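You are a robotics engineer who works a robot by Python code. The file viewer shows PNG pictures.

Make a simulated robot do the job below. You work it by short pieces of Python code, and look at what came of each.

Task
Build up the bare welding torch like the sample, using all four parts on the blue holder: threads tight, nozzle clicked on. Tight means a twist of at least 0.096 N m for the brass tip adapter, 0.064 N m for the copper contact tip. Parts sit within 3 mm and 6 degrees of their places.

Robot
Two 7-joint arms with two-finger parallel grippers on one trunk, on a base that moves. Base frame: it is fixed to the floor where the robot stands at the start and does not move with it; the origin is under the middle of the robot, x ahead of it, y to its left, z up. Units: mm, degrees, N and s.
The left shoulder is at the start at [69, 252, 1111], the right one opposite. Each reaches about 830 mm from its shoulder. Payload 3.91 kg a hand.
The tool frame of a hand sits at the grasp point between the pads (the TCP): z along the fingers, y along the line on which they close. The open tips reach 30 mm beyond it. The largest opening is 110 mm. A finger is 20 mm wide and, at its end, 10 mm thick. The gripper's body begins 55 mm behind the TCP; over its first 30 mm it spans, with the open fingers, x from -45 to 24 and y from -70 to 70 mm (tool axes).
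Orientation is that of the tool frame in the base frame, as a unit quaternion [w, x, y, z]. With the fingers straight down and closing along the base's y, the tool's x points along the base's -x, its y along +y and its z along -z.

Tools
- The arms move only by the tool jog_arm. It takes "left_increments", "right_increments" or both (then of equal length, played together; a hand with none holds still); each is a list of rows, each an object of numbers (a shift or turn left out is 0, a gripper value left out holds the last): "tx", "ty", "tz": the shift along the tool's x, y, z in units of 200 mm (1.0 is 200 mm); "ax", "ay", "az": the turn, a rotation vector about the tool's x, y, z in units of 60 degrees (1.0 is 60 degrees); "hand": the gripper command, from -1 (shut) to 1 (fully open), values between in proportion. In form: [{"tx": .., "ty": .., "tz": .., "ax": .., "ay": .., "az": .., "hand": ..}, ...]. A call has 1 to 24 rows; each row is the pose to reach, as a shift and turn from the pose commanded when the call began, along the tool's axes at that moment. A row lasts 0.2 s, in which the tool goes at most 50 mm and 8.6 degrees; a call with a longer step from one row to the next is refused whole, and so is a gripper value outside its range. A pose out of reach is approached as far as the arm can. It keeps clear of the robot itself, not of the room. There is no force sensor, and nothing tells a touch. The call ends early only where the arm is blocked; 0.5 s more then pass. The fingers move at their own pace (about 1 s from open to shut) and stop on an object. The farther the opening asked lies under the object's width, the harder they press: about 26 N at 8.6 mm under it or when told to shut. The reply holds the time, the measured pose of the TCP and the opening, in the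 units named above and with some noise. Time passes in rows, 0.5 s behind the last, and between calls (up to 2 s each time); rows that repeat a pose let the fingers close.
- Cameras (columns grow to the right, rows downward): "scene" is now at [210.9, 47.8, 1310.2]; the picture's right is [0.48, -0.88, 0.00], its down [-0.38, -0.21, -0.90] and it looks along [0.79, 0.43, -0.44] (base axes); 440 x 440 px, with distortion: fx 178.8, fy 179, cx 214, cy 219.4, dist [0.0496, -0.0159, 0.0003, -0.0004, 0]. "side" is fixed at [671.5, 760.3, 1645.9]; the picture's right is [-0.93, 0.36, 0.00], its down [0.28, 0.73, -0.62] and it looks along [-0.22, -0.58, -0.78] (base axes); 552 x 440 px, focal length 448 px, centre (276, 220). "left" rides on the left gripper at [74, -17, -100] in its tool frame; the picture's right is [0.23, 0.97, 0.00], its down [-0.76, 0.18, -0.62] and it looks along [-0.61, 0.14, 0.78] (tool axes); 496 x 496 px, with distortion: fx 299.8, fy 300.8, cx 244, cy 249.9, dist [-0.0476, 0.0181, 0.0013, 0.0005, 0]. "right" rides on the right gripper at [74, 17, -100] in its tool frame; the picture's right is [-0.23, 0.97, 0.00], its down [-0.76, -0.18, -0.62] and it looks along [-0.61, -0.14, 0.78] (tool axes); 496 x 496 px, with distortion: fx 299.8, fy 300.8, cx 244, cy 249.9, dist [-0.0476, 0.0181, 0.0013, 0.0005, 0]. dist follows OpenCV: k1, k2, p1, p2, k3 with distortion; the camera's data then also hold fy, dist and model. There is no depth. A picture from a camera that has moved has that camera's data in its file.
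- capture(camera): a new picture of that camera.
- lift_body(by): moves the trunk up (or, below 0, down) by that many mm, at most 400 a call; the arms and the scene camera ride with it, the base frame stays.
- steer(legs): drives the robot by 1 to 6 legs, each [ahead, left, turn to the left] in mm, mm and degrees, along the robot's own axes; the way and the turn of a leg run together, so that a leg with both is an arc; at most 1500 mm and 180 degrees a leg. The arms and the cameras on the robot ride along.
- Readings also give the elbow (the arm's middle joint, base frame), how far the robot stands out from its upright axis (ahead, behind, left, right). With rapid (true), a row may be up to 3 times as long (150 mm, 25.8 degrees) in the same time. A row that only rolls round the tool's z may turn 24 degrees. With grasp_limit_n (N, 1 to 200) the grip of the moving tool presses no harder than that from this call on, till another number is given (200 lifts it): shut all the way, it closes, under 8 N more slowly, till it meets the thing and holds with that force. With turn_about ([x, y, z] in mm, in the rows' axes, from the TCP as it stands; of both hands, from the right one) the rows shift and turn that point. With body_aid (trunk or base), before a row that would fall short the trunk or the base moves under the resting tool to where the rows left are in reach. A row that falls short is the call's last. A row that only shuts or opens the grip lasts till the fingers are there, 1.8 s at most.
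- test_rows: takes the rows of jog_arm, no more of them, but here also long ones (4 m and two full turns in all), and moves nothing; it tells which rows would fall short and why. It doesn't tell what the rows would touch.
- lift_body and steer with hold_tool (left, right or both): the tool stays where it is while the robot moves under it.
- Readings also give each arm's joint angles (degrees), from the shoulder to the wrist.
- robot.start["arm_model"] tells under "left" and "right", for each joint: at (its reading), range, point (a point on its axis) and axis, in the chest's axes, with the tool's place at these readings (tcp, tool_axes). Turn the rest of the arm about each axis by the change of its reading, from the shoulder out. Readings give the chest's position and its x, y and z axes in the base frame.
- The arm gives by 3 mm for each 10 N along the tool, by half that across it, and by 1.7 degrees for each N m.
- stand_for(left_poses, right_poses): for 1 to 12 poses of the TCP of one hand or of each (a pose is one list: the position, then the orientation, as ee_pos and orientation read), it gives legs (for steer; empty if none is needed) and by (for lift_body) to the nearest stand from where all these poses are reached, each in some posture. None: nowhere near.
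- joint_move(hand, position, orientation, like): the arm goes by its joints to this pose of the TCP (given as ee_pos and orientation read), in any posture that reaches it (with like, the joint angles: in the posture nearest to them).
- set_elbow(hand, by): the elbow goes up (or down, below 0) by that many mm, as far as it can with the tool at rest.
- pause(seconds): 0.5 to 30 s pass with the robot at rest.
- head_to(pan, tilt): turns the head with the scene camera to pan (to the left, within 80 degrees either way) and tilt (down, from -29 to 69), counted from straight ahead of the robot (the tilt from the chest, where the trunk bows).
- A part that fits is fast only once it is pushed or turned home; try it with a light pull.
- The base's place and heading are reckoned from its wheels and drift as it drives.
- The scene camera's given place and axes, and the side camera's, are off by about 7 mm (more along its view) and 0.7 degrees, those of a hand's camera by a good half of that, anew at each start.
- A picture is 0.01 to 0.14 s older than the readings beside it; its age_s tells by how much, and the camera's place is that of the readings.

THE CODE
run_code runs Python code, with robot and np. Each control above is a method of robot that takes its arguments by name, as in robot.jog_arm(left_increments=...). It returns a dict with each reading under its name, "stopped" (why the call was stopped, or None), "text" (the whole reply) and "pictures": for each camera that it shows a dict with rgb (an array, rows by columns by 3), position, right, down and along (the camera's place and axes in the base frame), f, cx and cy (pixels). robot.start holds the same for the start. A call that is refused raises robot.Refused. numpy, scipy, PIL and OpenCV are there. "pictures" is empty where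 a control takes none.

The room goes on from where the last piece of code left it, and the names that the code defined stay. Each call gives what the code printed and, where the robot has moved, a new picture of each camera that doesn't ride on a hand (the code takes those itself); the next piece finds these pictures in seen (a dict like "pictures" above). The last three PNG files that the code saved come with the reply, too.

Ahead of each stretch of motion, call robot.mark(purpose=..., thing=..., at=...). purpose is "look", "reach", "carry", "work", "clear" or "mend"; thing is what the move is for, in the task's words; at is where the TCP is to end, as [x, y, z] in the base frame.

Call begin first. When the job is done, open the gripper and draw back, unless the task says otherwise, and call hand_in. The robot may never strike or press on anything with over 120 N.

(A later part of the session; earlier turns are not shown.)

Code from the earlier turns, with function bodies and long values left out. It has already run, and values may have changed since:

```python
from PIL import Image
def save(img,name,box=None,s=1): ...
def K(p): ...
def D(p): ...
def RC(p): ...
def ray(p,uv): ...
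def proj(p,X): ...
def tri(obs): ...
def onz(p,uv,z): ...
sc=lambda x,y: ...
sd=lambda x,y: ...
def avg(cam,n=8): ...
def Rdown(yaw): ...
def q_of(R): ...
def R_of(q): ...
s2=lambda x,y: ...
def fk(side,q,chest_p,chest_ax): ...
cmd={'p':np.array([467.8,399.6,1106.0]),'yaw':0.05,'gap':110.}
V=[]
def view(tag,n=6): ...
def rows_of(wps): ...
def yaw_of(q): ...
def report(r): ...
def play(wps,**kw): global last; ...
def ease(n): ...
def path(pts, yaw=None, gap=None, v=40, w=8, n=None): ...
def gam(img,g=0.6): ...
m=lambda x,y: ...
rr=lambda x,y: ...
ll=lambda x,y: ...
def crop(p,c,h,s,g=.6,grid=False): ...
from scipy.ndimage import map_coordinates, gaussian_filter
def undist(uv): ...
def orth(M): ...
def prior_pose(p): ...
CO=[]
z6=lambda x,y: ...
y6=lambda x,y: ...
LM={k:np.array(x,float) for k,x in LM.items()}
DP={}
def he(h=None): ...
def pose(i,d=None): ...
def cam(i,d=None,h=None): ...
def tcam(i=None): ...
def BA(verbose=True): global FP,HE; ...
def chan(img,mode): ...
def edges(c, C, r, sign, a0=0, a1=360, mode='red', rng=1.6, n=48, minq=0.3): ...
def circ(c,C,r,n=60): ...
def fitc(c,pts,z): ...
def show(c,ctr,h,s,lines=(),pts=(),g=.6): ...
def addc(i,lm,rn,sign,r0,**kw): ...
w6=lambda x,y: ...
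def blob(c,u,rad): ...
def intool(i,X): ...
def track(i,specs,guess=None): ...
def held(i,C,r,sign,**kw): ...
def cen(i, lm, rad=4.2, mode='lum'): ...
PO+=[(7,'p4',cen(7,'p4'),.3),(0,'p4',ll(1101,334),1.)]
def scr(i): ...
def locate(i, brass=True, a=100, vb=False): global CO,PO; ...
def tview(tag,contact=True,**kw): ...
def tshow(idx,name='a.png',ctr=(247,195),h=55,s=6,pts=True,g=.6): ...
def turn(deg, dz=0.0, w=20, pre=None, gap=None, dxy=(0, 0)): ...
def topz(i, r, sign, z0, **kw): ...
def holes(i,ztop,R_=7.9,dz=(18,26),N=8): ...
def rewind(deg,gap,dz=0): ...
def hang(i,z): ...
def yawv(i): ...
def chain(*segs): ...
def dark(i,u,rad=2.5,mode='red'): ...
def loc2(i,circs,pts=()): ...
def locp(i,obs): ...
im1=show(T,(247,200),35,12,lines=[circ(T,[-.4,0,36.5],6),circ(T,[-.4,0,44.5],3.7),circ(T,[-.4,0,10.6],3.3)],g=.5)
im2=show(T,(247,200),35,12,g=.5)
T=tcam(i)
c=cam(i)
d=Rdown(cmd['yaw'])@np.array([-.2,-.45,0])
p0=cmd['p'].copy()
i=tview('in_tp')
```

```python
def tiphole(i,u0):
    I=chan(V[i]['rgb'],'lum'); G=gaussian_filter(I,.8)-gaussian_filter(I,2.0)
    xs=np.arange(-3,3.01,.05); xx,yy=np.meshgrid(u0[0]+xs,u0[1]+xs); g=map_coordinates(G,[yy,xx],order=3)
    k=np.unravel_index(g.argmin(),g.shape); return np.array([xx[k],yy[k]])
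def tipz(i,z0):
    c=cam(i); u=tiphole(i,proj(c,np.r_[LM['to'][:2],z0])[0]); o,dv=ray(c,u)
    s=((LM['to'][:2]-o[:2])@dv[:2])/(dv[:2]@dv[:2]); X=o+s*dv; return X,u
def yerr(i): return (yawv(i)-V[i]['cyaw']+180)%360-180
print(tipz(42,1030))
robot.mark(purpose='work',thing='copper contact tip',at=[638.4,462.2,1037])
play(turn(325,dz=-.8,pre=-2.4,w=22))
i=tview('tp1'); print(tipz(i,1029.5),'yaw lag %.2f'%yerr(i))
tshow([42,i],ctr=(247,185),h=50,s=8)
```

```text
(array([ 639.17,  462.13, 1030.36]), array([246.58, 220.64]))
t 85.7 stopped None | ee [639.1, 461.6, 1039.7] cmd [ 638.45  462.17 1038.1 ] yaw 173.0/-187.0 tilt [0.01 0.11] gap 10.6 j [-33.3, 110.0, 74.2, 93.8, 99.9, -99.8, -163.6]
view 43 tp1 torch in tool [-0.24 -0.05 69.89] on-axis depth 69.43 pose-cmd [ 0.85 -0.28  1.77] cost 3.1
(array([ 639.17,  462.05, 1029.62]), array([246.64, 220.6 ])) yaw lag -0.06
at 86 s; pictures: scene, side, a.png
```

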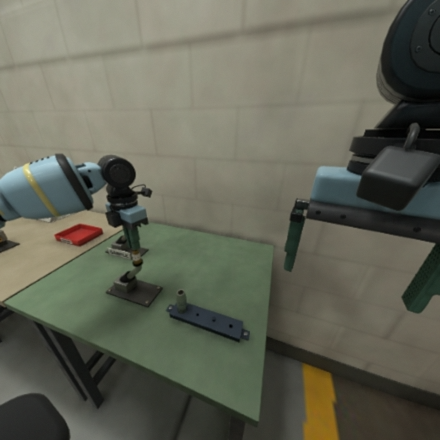

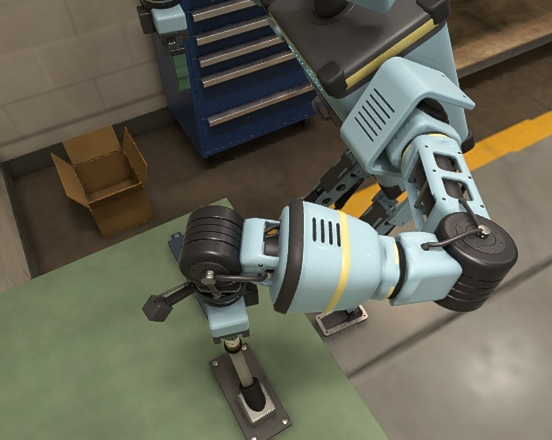

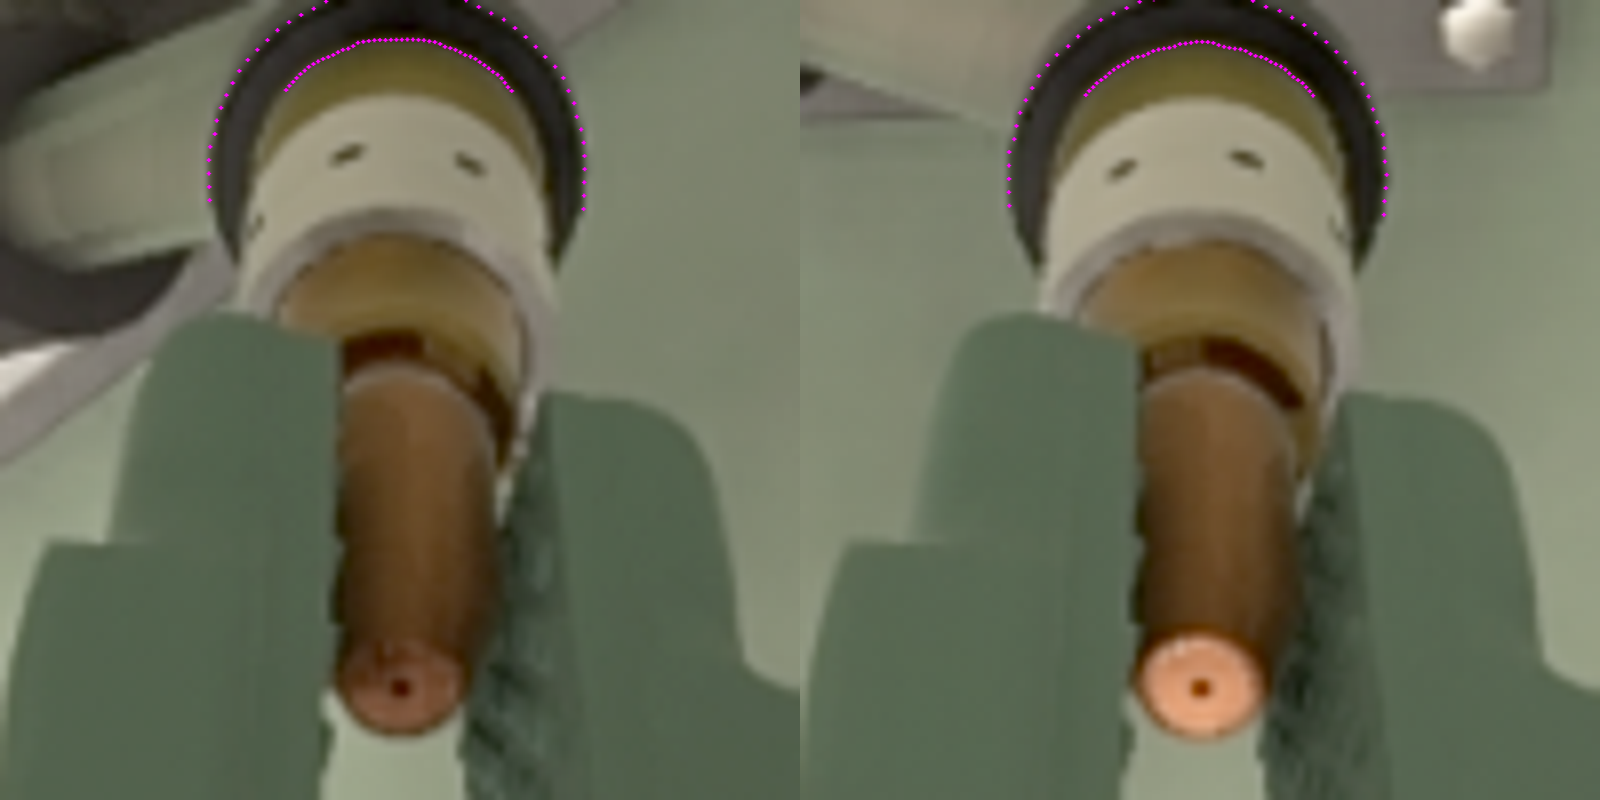

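```python
z=1029.6; idx=[]
for k,dz in enumerate((1.2,0.3)):
    play(rewind(325,20,dz=dz))
    i0=tview('tpg'); X,u=tipz(i0,z); z=X[2]; print('   grip',X,u,'yaw lag %.2f'%yerr(i0))
    if abs(z-(1029.6-.9*k))>.6 or np.linalg.norm(X[:2]-LM['to'][:2])>.5: print('unexpected'); idx+=[i0]; break
    play(turn(325,dz=-1.0,w=23.5))
    i=tview('tpt'); X,u=tipz(i,z-.9); z=X[2]; print('   turned',X,u,'yaw lag %.2f'%yerr(i)); idx+=[i0,i]
tshow(idx,ctr=(247,190),h=45,s=5,pts=False)
```

```text
t 90.2 stopped None | ee [639.8, 461.8, 1038.9] cmd [ 638.45  462.17 1039.3 ] yaw 137.8/138.0 tilt [ 0.17 -0.19] gap 10.5 j [-22.4, 111.3, 60.9, 93.9, 103.6, -96.3, 160.3]
view 44 tpg torch in tool [ 1.04 -0.05 68.6 ] on-axis depth 71.55 pose-cmd [-0.22  0.66 -0.72] cost 3.5
   grip [ 639.22  462.22 1029.4 ] [247.16 219.44] yaw lag -0.25
t 93.9 stopped None | ee [639.1, 462.0, 1038.2] cmd [ 638.45  462.17 1038.3 ] yaw 172.8/-187.0 tilt [-0.11  0.12] gap 10.5 j [-33.9, 109.8, 75.1, 94.1, 99.8, -100.2, -163.8]
view 45 tpt torch in tool [ 1.03 -0.06 68.08] on-axis depth 71.09 pose-cmd [-0.2  -0.09 -0.24] cost 3.3
   turned [ 639.17  462.07 1028.54] [247.31 219.46] yaw lag -0.29
t 98.4 stopped None | ee [639.9, 462.2, 1038.4] cmd [ 638.45  462.17 1038.6 ] yaw 137.9/138.0 tilt [ 0. -0.] gap 10.6 j [-25.1, 111.1, 63.3, 93.9, 102.8, -96.5, 160.7]
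view 46 tpg torch in tool [ 0.03  0.02 68.46] on-axis depth 68.79 pose-cmd [ 0.78 -0.02 -0.17] cost 3.6
   grip [ 639.24  462.26 1028.65] [246.74 221.01] yaw lag -0.12
t 102.0 stopped None | ee [639.9, 462.0, 1037.6] cmd [ 638.45  462.17 1037.6 ] yaw 173.0/-187.0 tilt [-0.11  0.12] gap 10.6 j [-31.0, 110.2, 72.1, 93.9, 100.6, -99.6, -163.6]
view 47 tpt torch in tool [ 0.12 -0.02 67.31] on-axis depth 67.86 pose-cmd [ 0.65 -0.18 -0.31] cost 2.3
   turned [ 639.16  462.09 1027.68] [246.83 220.99] yaw lag -0.04
at 102 s; pictures: scene, side, a.png
```

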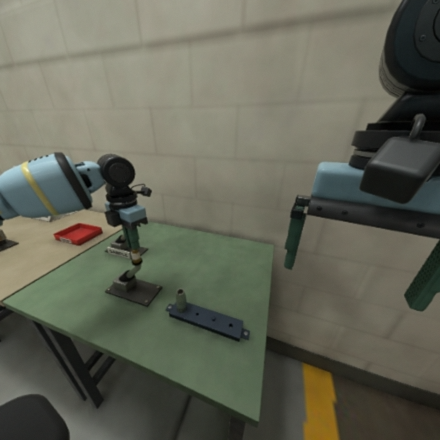

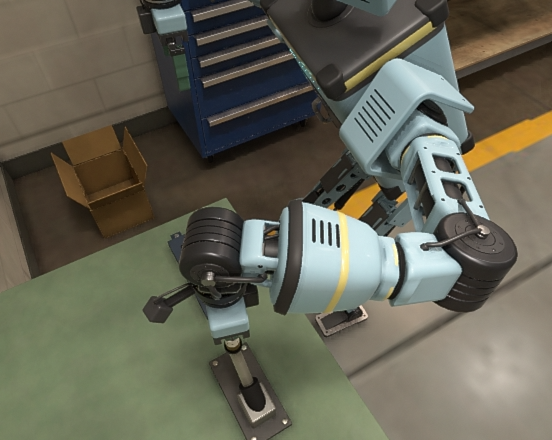

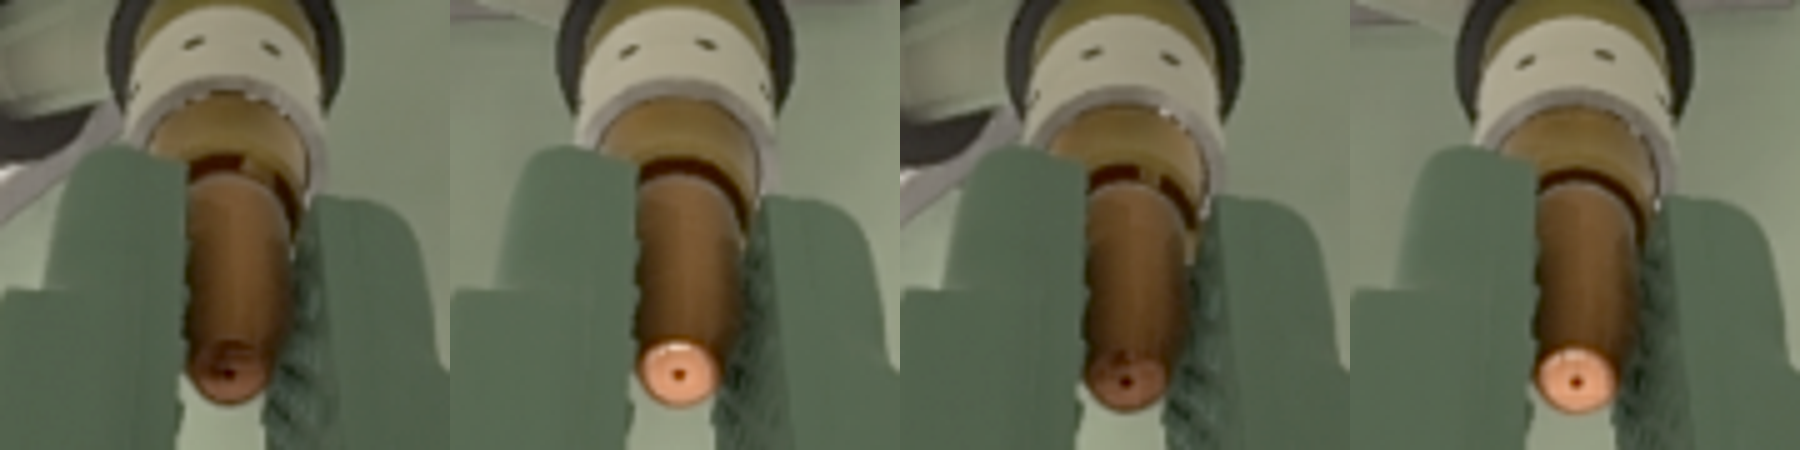

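```python
play(rewind(325,20,dz=.3))
i0=tview('tpg'); X,u=tipz(i0,z); z=X[2]; print('   grip',X,u,'yaw lag %.2f'%yerr(i0))
play(turn(325,dz=-.9,w=23.5))
i=tview('tpt'); X,u=tipz(i,z-.9); z=X[2]; print('   turned',X,u,'yaw lag %.2f'%yerr(i))
tshow([i0,i],ctr=(247,190),h=45,s=8,pts=False)
```

```text
t 106.5 stopped None | ee [639.7, 462.2, 1037.6] cmd [ 638.45  462.17 1037.9 ] yaw 137.9/138.0 tilt [ 0. -0.] gap 10.5 j [-25.1, 110.9, 63.8, 93.9, 102.8, -96.9, 160.6]
view 48 tpg torch in tool [ 0.33 -0.21 67.11] on-axis depth 68.19 pose-cmd [ 0.34  0.11 -0.81] cost 1.8
   grip [ 639.13  462.05 1027.64] [247.07 220.57] yaw lag -0.09
t 110.3 stopped None | ee [639.6, 461.2, 1035.7] cmd [ 638.45  462.17 1037.  ] yaw 173.0/-187.0 tilt [0.12 0.11] gap 10.5 j [-35.1, 109.6, 76.1, 94.3, 99.3, -100.1, -163.3]
view 49 tpt torch in tool [ 0.39 -0.14 66.  ] on-axis depth 67.14 pose-cmd [ 0.18 -0.27 -1.03] cost 4.1
   turned [ 639.18  461.96 1026.74] [247.05 220.57] yaw lag 0.06
at 110 s; pictures: scene, side, a.png
```

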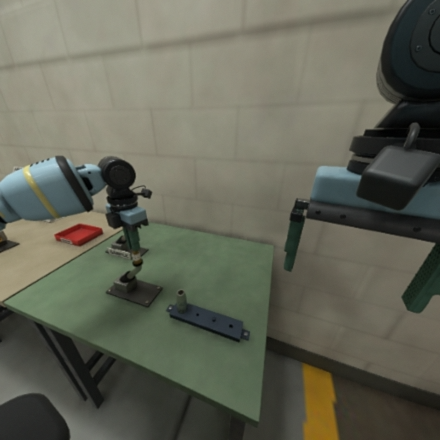

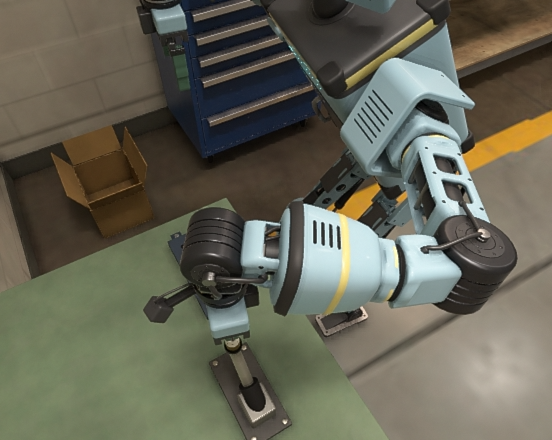

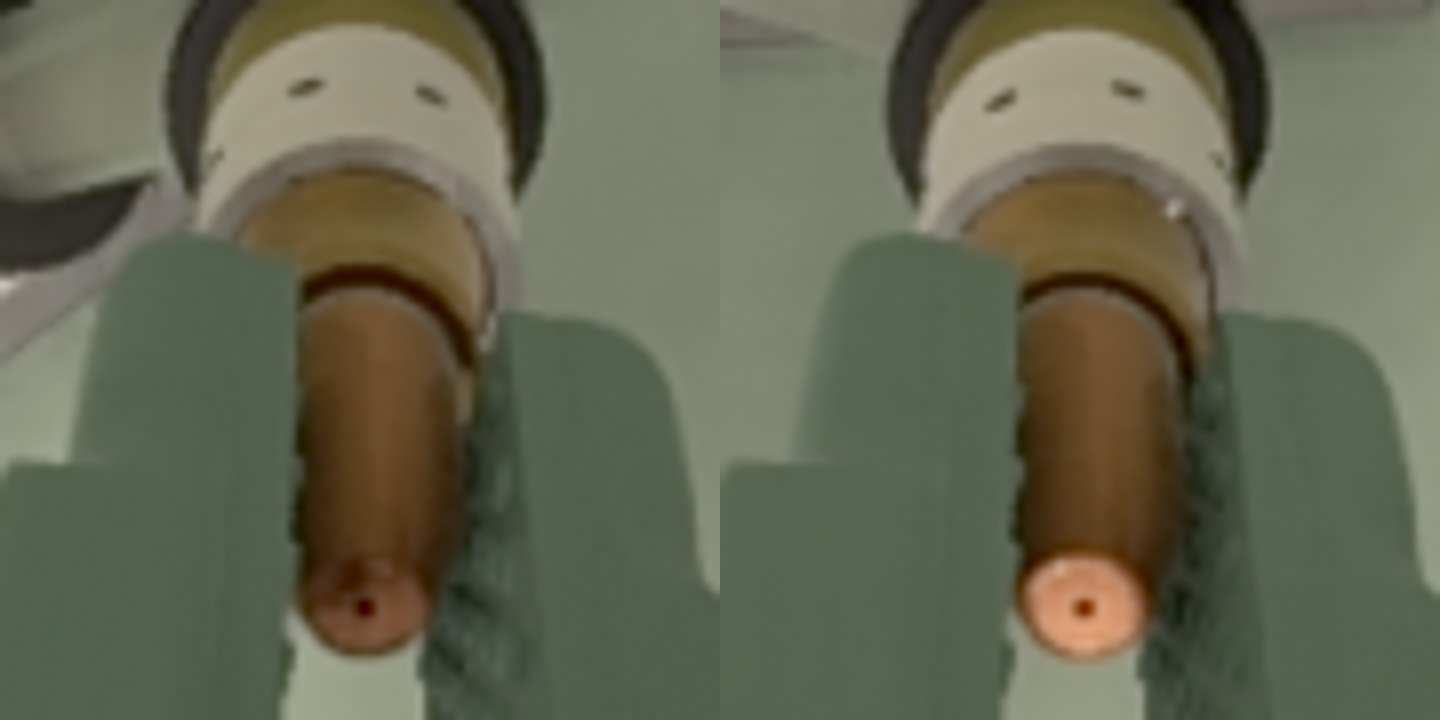

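```python
play(rewind(325,20,dz=.5))
i0=tview('tpg'); X,u=tipz(i0,z); z=X[2]; print('   grip',X,u,'yaw lag %.2f'%yerr(i0))
play(turn(200,dz=-.5,w=20))
i=tview('tpt'); X,u=tipz(i,z-.4); z=X[2]; print('   turned',X,u,'yaw lag %.2f'%yerr(i))
tshow([i0,i],ctr=(247,190),h=45,s=8,pts=False)
```

```text
t 114.8 stopped None | ee [639.9, 462.2, 1037.4] cmd [ 638.45  462.17 1037.5 ] yaw 137.8/138.0 tilt [-0.11  0.04] gap 10.6 j [-24.1, 111.2, 62.8, 93.9, 103.1, -96.7, 160.6]
view 50 tpg torch in tool [-0.15 -0.12 67.29] on-axis depth 67.17 pose-cmd [ 0.81 -0.28 -0.23] cost 2.8
   grip [ 639.14  462.07 1026.74] [246.75 220.35] yaw lag -0.21
t 117.8 stopped None | ee [639.7, 462.3, 1037.0] cmd [ 638.45  462.17 1037.  ] yaw -62.0/-62.0 tilt [ 0.04 -0.16] gap 10.5 j [-29.9, 110.1, 70.3, 94.0, 101.0, -98.6, -38.9]
view 51 tpt torch in tool [ 0.63 -0.16 66.85] on-axis depth 68.37 pose-cmd [ 0.91 -0.46 -0.17] cost 14.9
   turned [ 639.06  462.02 1026.73] [246.91 219.63] yaw lag -0.12
at 118 s; pictures: scene, side, a.png
```

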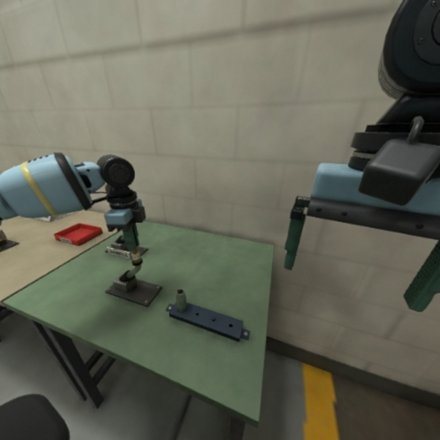

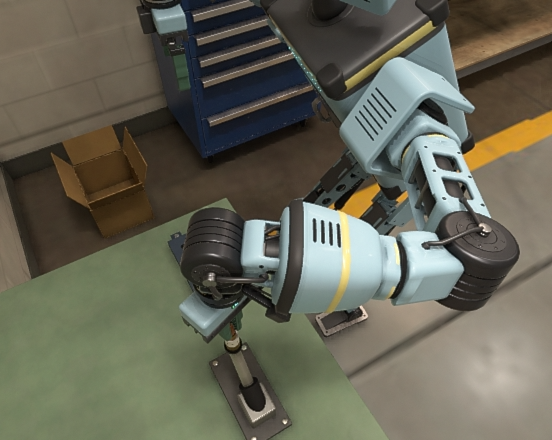

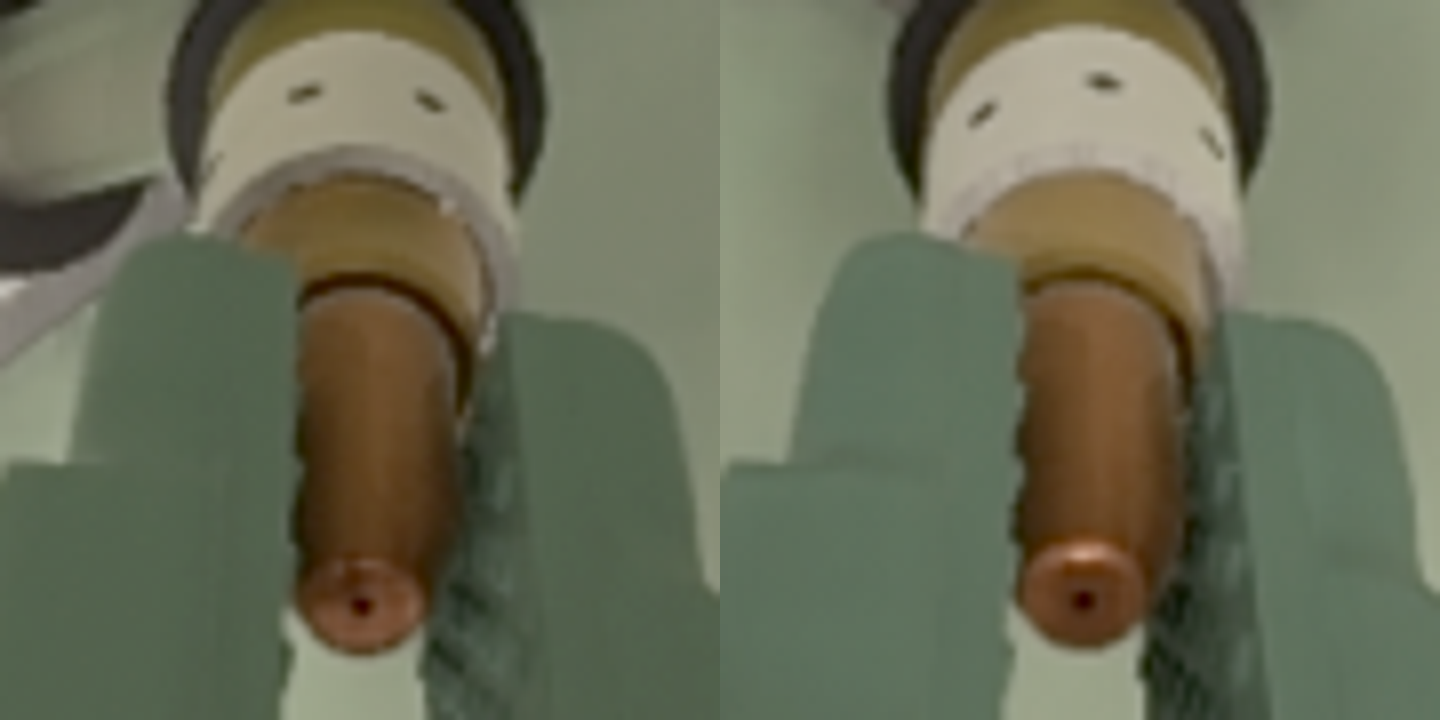

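```python
play(turn(125,dz=-.1,w=16))
i=tview('tpt'); X,u=tipz(i,1026.4); z=X[2]; print('   turned',X,u,'yaw lag %.2f'%yerr(i))
tshow([49,i],ctr=(247,190),h=45,s=8,pts=False)
```

```text
t 120.2 stopped None | ee [639.6, 462.4, 1036.9] cmd [ 638.45  462.17 1036.9 ] yaw 173.1/-187.0 tilt [0.12 0.11] gap 10.5 j [-32.6, 109.9, 73.4, 94.0, 100.1, -99.6, -163.5]
view 52 tpt torch in tool [ 0.3   0.   66.46] on-axis depth 67.40 pose-cmd [ 0.3  -0.12 -0.46] cost 4.2
   turned [ 639.16  462.11 1026.28] [247.   219.69] yaw lag 0.07
at 120 s; pictures: scene, side, a.png
```

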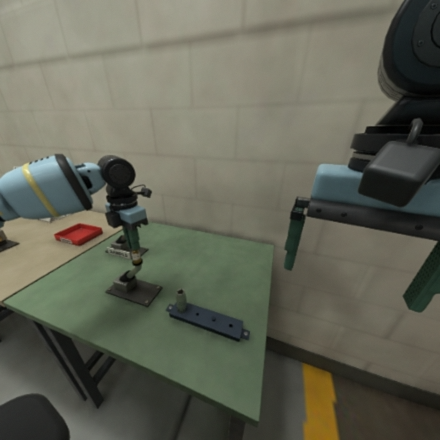

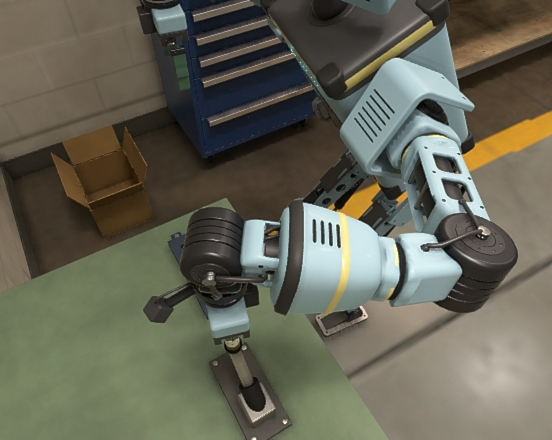

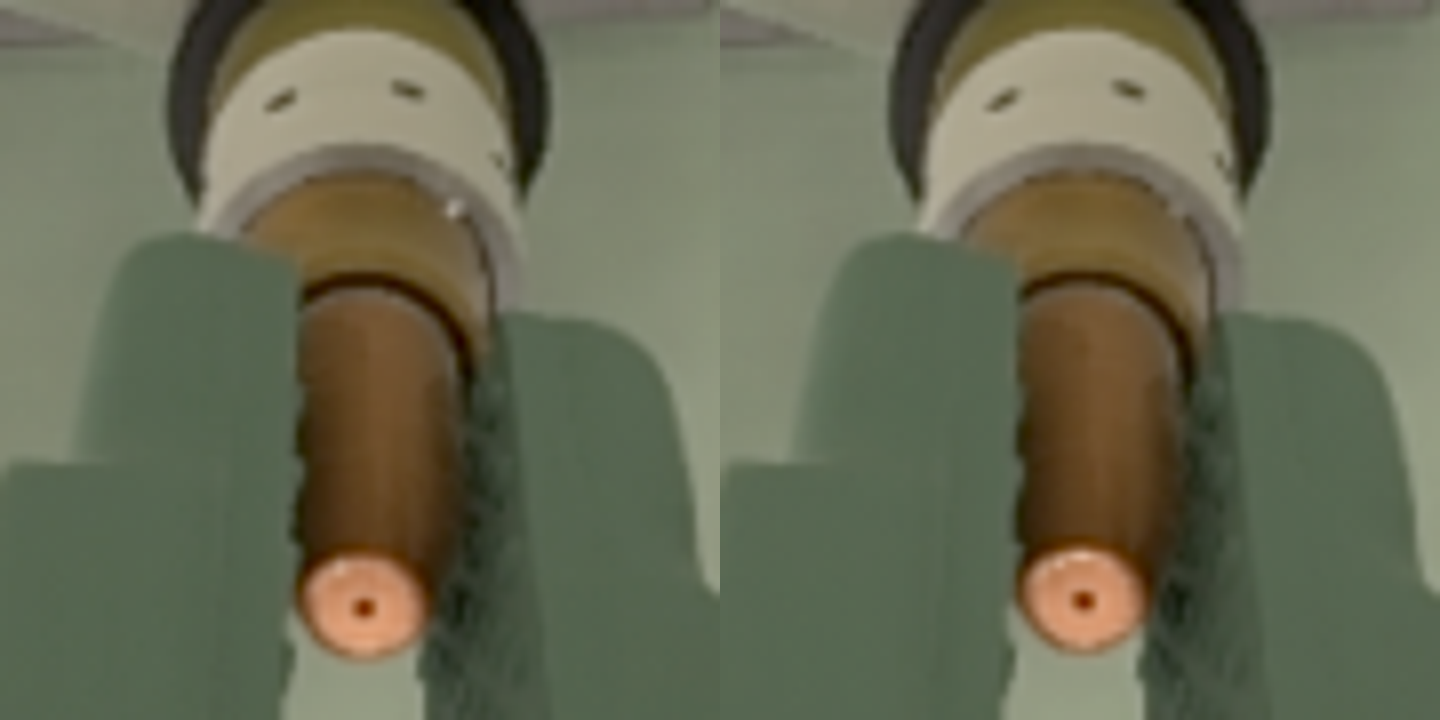

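```python
play(path([cmd['p']+[0,0,3]],v=2.5))
ia=tview('tp_pull'); print(tipz(ia,1026.3),'yaw lag %.2f'%yerr(ia))
robot.mark(purpose='clear',thing='copper contact tip',at=[638.4,462.2,1075])
play([(cmd['p'],cmd['yaw'],26)])
ib=tview('tp_open',contact=False); print(tipz(ib,1026.3),'yaw lag %.2f'%yerr(ib))
for k in(52,ia,ib):
    print(k,[(o[1],o[2]) for o in PO if o[0]==k],V[k]['j'])
Image.fromarray(np.hstack([gam(V[ia]['rgb'][:330],.75),gam(V[ib]['rgb'][:330],.75)])).resize((1984,660),Image.BICUBIC).save('a.png')
```

```text
t 120.6 stopped None | ee [639.6, 462.4, 1036.9] cmd [ 638.45  462.17 1039.9 ] yaw 173.1/-187.0 tilt [0.01 0.11] gap 10.5 j [-32.5, 109.9, 73.4, 94.2, 100.1, -99.6, -163.4]
view 53 tp_pull torch in tool [ 0.29 -0.   66.51] on-axis depth 67.45 pose-cmd [ 0.36 -0.13 -3.42] cost 4.5
(array([ 639.16,  462.09, 1026.22]), array([247.  , 219.65])) yaw lag 0.07
t 121.4 stopped None | ee [638.9, 462.6, 1039.9] cmd [ 638.45  462.17 1039.9 ] yaw 173.1/-187.0 tilt [0.12 0.11] gap 25.4 j [-32.2, 110.0, 73.5, 93.9, 100.2, -99.9, -163.4]
view 54 tp_open torch in tool [ 0.08 -0.04 69.6 ] on-axis depth 69.93 pose-cmd [ 0.47 -0.22 -0.32] cost 3.0
(array([ 639.16,  462.09, 1026.38]), array([246.75, 216.26])) yaw lag 0.05
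52 [('p1', array([281.53, 138.56])), ('p2', array([283.26,  71.49])), ('p4', array([118.54,  80.76]))] [-32.6, 109.9, 73.4, 94.0, 100.1, -99.6, -163.5]
53 [('p1', array([281.5 , 138.53])), ('p2', array([283.25,  71.34])), ('p4', array([118.53,  80.7 ]))] [-32.5, 109.9, 73.4, 94.2, 100.1, -99.6, -163.4]
54 [('p1', array([281.14, 137.96])), ('p2', array([283.11,  71.33])), ('p4', array([119.48,  80.46]))] [-32.2, 110.0, 73.5, 93.9, 100.2, -99.9, -163.4]
at 121 s; pictures: scene, side, a.png
```

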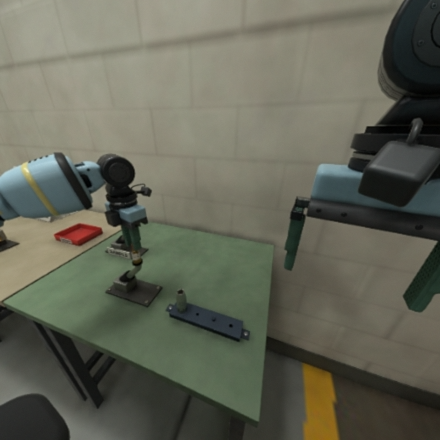

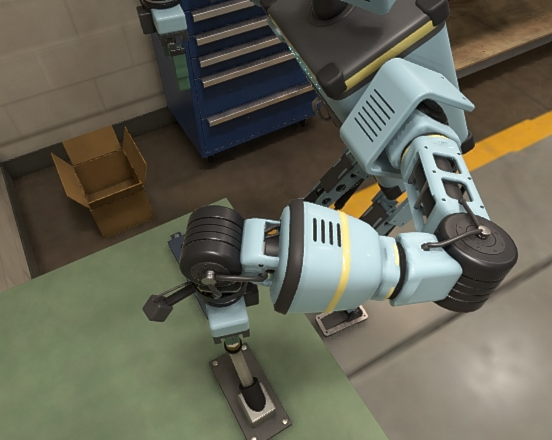

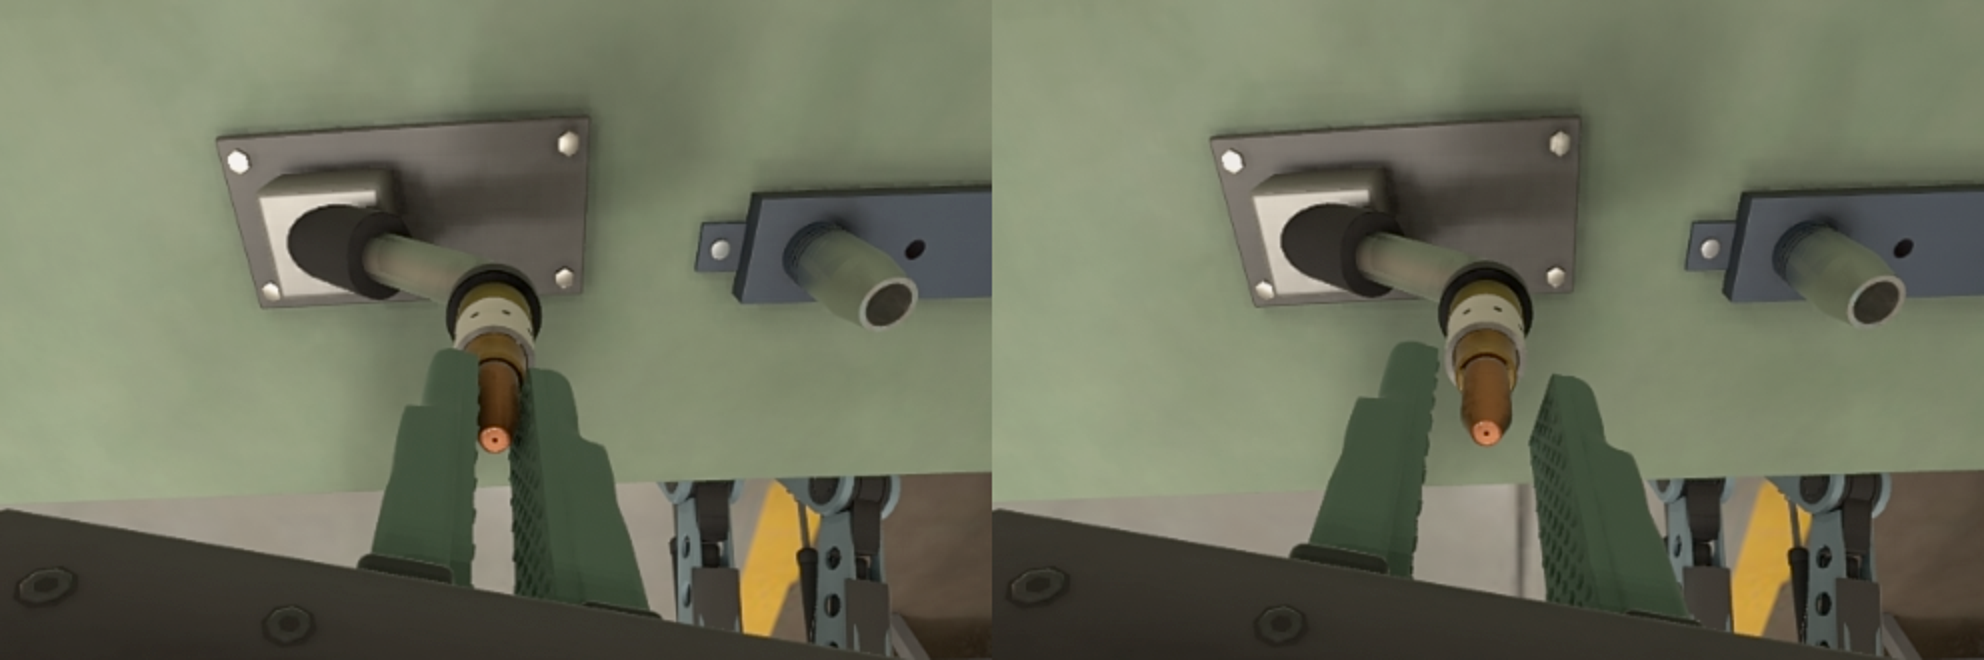

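```python
robot.mark(purpose='work',thing='copper contact tip',at=[638.4,462.2,1040])
w=turn(-100,dz=-3.5,w=23.5,gap=20); play(w+[(w[-1][0],w[-1][1],0)])
i0=tview('chk_grip'); print(tipz(i0,1026.3),'yaw lag %.2f'%yerr(i0))
p1=cmd['p']+[0,0,4]; y0=cmd['yaw']
play([(p1,y0,None)]+[(p1,y0-a,None) for a in(10,30,52,76,100)])
i1=tview('chk_twist'); print(tipz(i1,1026.3),'yaw lag %.2f'%yerr(i1))
tshow([i0,i1],ctr=(247,190),h=45,s=8,pts=False)
```

```text
t 123.7 stopped None | ee [639.0, 462.0, 1035.5] cmd [ 638.45  462.17 1036.4 ] yaw -87.0/-87.0 tilt [-0.    0.16] gap 10.7 j [-30.6, 110.2, 70.4, 94.0, 100.8, -98.5, -63.7]
view 55 chk_grip torch in tool [ 0.09 -0.07 65.79] on-axis depth 65.81 pose-cmd [ 0.83 -0.26 -0.63] cost 5.6
(array([ 639.12,  462.1 , 1026.5 ]), array([246.77, 221.17])) yaw lag 0.01
t 125.4 stopped None | ee [639.6, 461.4, 1038.6] cmd [ 638.45  462.17 1040.4 ] yaw 173.1/-187.0 tilt [-0.12 -0.11] gap 10.6 j [-31.5, 110.3, 72.8, 93.5, 100.7, -99.9, -163.6]
view 56 chk_twist torch in tool [-0.48 -0.12 68.72] on-axis depth 67.72 pose-cmd [ 1.34 -0.06 -1.7 ] cost 2.9
(array([ 639.15,  462.16, 1026.46]), array([246.61, 219.01])) yaw lag 0.11
at 125 s; pictures: scene, side, a.png
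```

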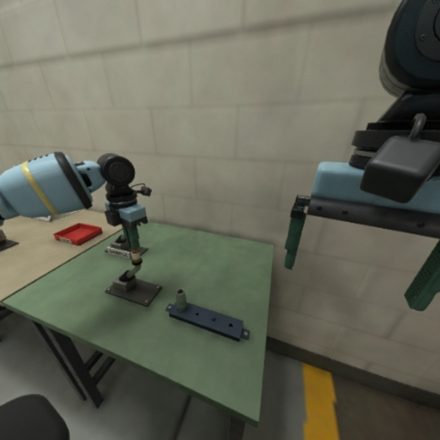

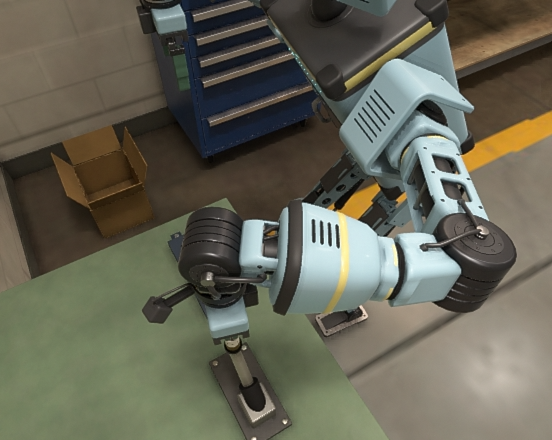

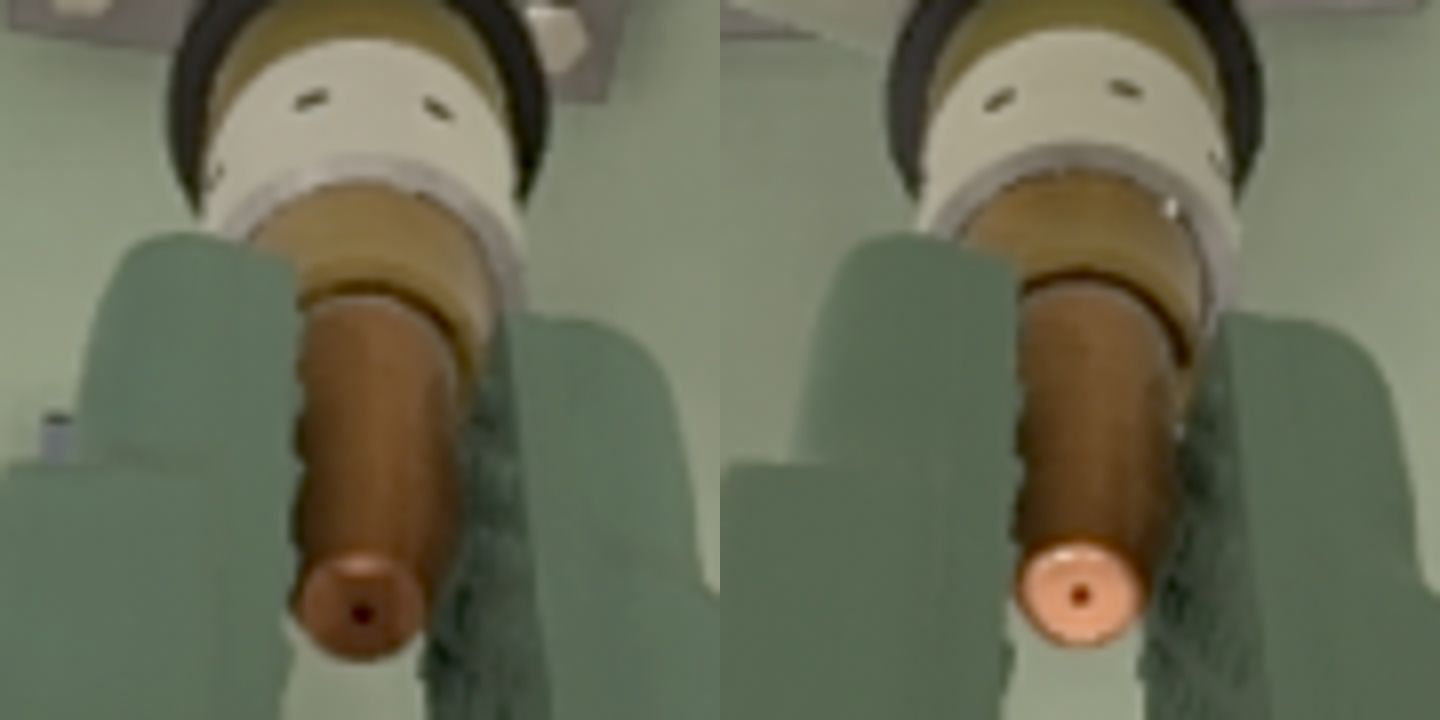

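```python
robot.mark(purpose='clear',thing='copper contact tip',at=[638.4,462.2,1070])
p0=cmd['p'].copy()
play([(p0,cmd['yaw'],26),(p0+[0,0,12],cmd['yaw'],32),(p0+[0,0,32],cmd['yaw'],38)])
ic=tview('after_tp',contact=False); print(tipz(ic,1026.3),'yaw lag %.2f'%yerr(ic))
robot.mark(purpose='reach',thing='nozzle',at=[643.8,305.8,888])
play(path([[640,410,1072],[643.3,305.8,1010],[643.3,305.8,948]],yaw=-182,gap=44,v=40))
view('pre_nz'); i=len(V)-1
loc2(i,[('nz','nz_i',1,{}),('nz','nz_o',-1,dict(a0=-70,a1=70))],pts=[('sL',lambda u:cen(i,'sL',4.7))])
tt=intool(i,LM['nz']); print(i,tt)
c=cam(i); N=LM['nz']
Image.fromarray(np.hstack([show(cam(ic),(247,170),50,8),show(c,(247,165),50,8,pts=[o[3] for o in CO if o[0]==i],lines=[circ(c,N-[0,0,h],15) for h in(25,71)])])).save('a.png')
```

```text
t 126.7 stopped None | ee [638.5, 462.4, 1071.6] cmd [ 638.45  462.17 1072.4 ] yaw 173.1/-187.0 tilt [-0.01 -0.11] gap 37.6 j [-28.1, 111.7, 73.6, 91.2, 102.3, -103.9, -164.2]
view 57 after_tp torch in tool [  0.96  -0.02 102.61] on-axis depth 105.89 pose-cmd [-0.23  0.27  0.19] cost 4.5
(array([ 639.16,  462.08, 1026.24]), array([247.2 , 181.56])) yaw lag 0.10
t 129.0 stopped None | ee [642.3, 304.9, 946.5] cmd [643.3 305.8 948. ] yaw 177.8/-182.0 tilt [-0.   -0.11] gap 43.4 j [-42.5, 122.8, 70.8, 108.1, 98.5, -83.7, -133.4]
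view 58 pose-cmd [-0.81 -0.53 -1.17] cost 3.6
58 [ 1.28 -0.62 40.54]
at 129 s; pictures: scene, side, a.png
```

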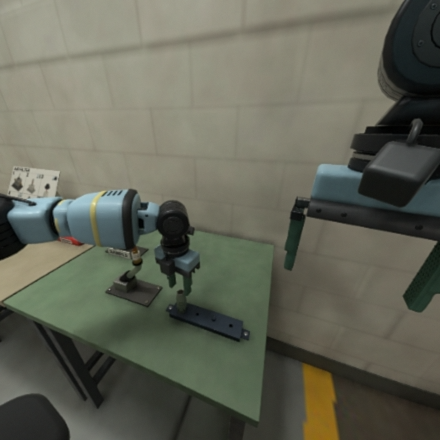

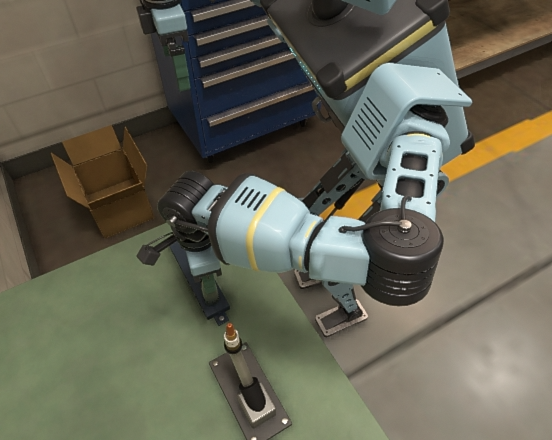

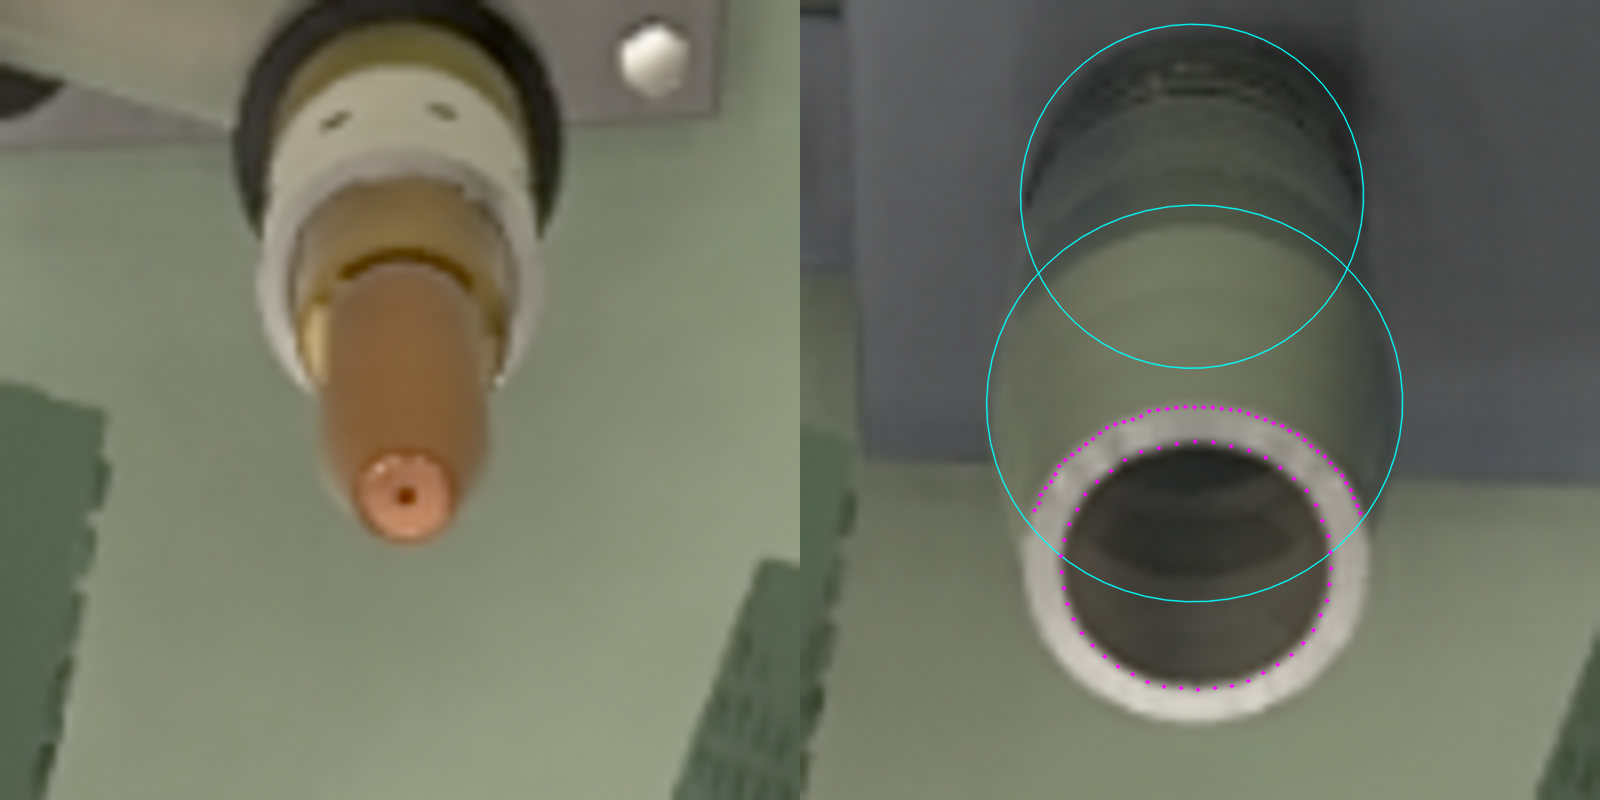

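```python
play(path([[643.9,305.9,930],[643.9,305.9,889]],v=20,gap=39))
view('at_nz'); i=len(V)-1
loc2(i,[('nz','nz_i',1,{}),('nz','nz_o',-1,dict(a0=-70,a1=70))],pts=[('sL',lambda u:cen(i,'sL',4.7))])
tt=intool(i,LM['nz']); print(i,tt,intool(i,LM['nz']-[0,0,71]))
c=cam(i)
Image.fromarray(show(c,(230,210),110,5,pts=[o[3] for o in CO if o[0]==i]+[o[2] for o in PO if o[0]==i],lines=[circ(c,N-[0,0,h],14.3) for h in(27,71)])).save('a.png')
R0_=Rdown(cmd['yaw']); 
print(robot.test_rows(left_increments=rows_of([([643.9,305.9,1000],-182,None),([640,400,1105],-182,None),([638.4,462.1,1105],-182,None),([638.4,462.1,1000],-182,None)]))['text'])
```

```text
t 130.6 stopped None | ee [644.4, 306.2, 886.6] cmd [643.9 305.9 889. ] yaw 177.7/-182.0 tilt [-0.11  0.  ] gap 39.4 j [-48.9, 123.4, 68.4, 107.5, 93.2, -77.3, -132.9]
view 59 pose-cmd [-1.1  -0.09 -3.59] cost 30.5
59 [  1.22  -0.06 -20.88] [ 0.51  0.06 50.12]
every row is in reach
at 131 s; pictures: scene, side, a.png
```

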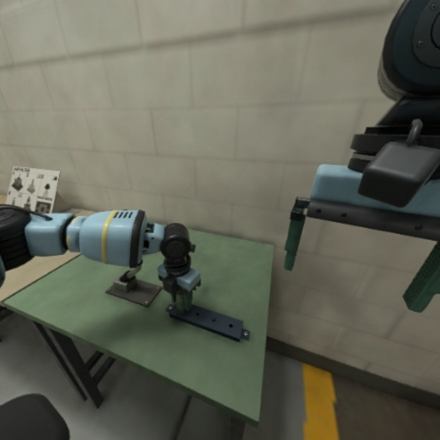

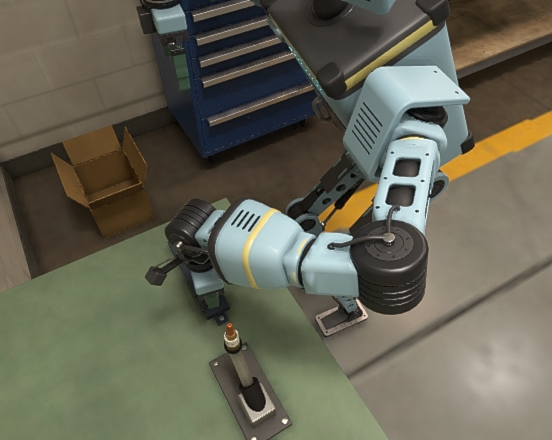

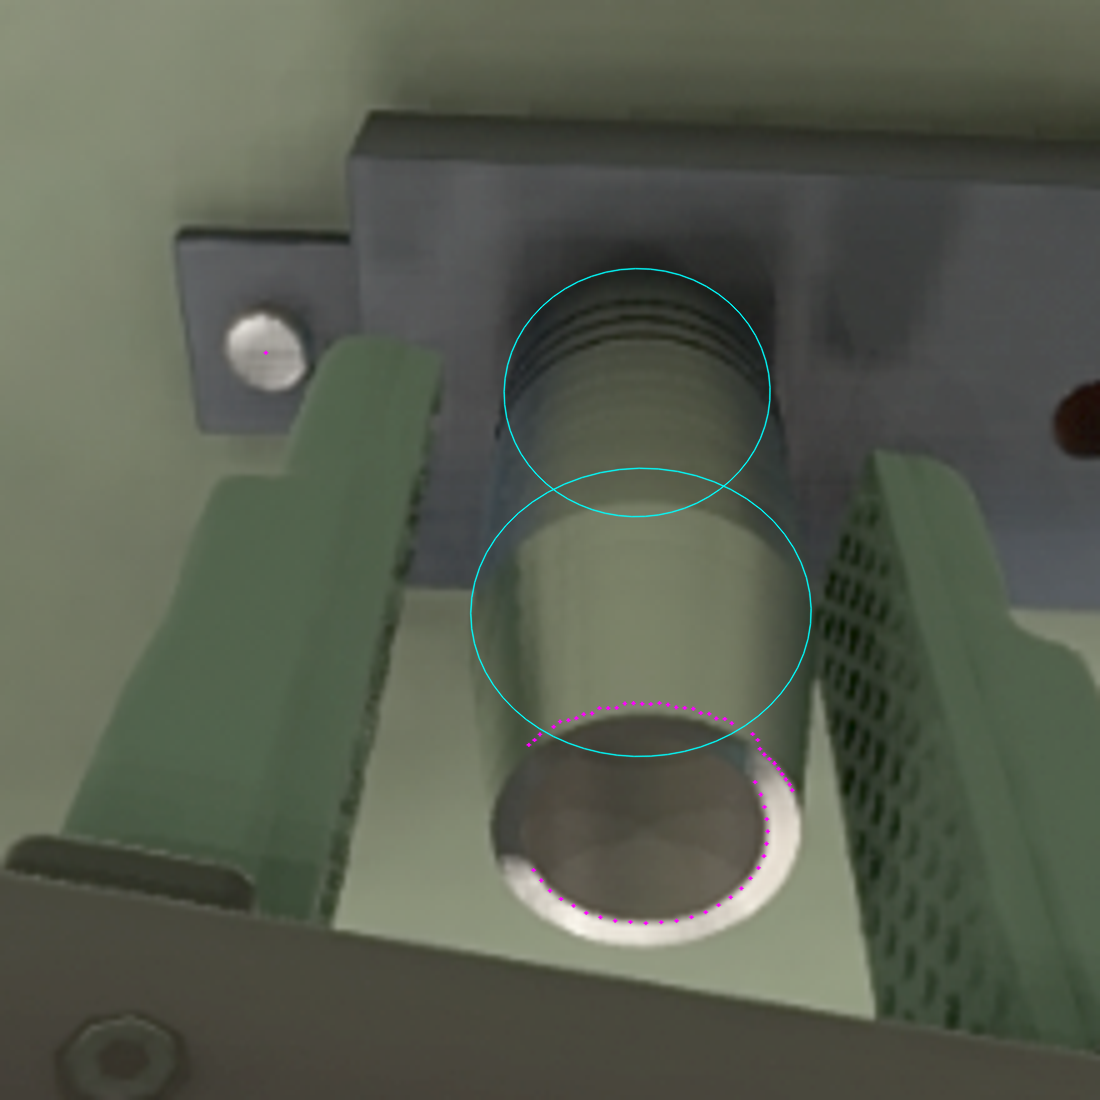

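```python
DP[59]=np.zeros(6)
loc2(59,[('nz','nz_i',1,dict(a0=120,a1=240)),('nz','nz_o',1,dict(a0=-60,a1=30)),('nz','nz_o',-1,dict(a0=120,a1=240))],pts=[('sL',lambda u:cen(59,'sL',4.7))])
tt=intool(59,LM['nz']); print(tt,intool(59,LM['nz']-[0,0,71]))
c=cam(59)
Image.fromarray(show(c,(247,220),80,6,pts=[o[3] for o in CO if o[0]==59],lines=[circ(c,N-[0,0,h],14.3) for h in(25,71)])).save('a.png')
```

```text
view 59 pose-cmd [ 0.19  0.28 -2.23] cost 5.8
[ -0.3    0.41 -19.52] [-0.16  0.36 51.48]
at 131 s; pictures: a.png
```

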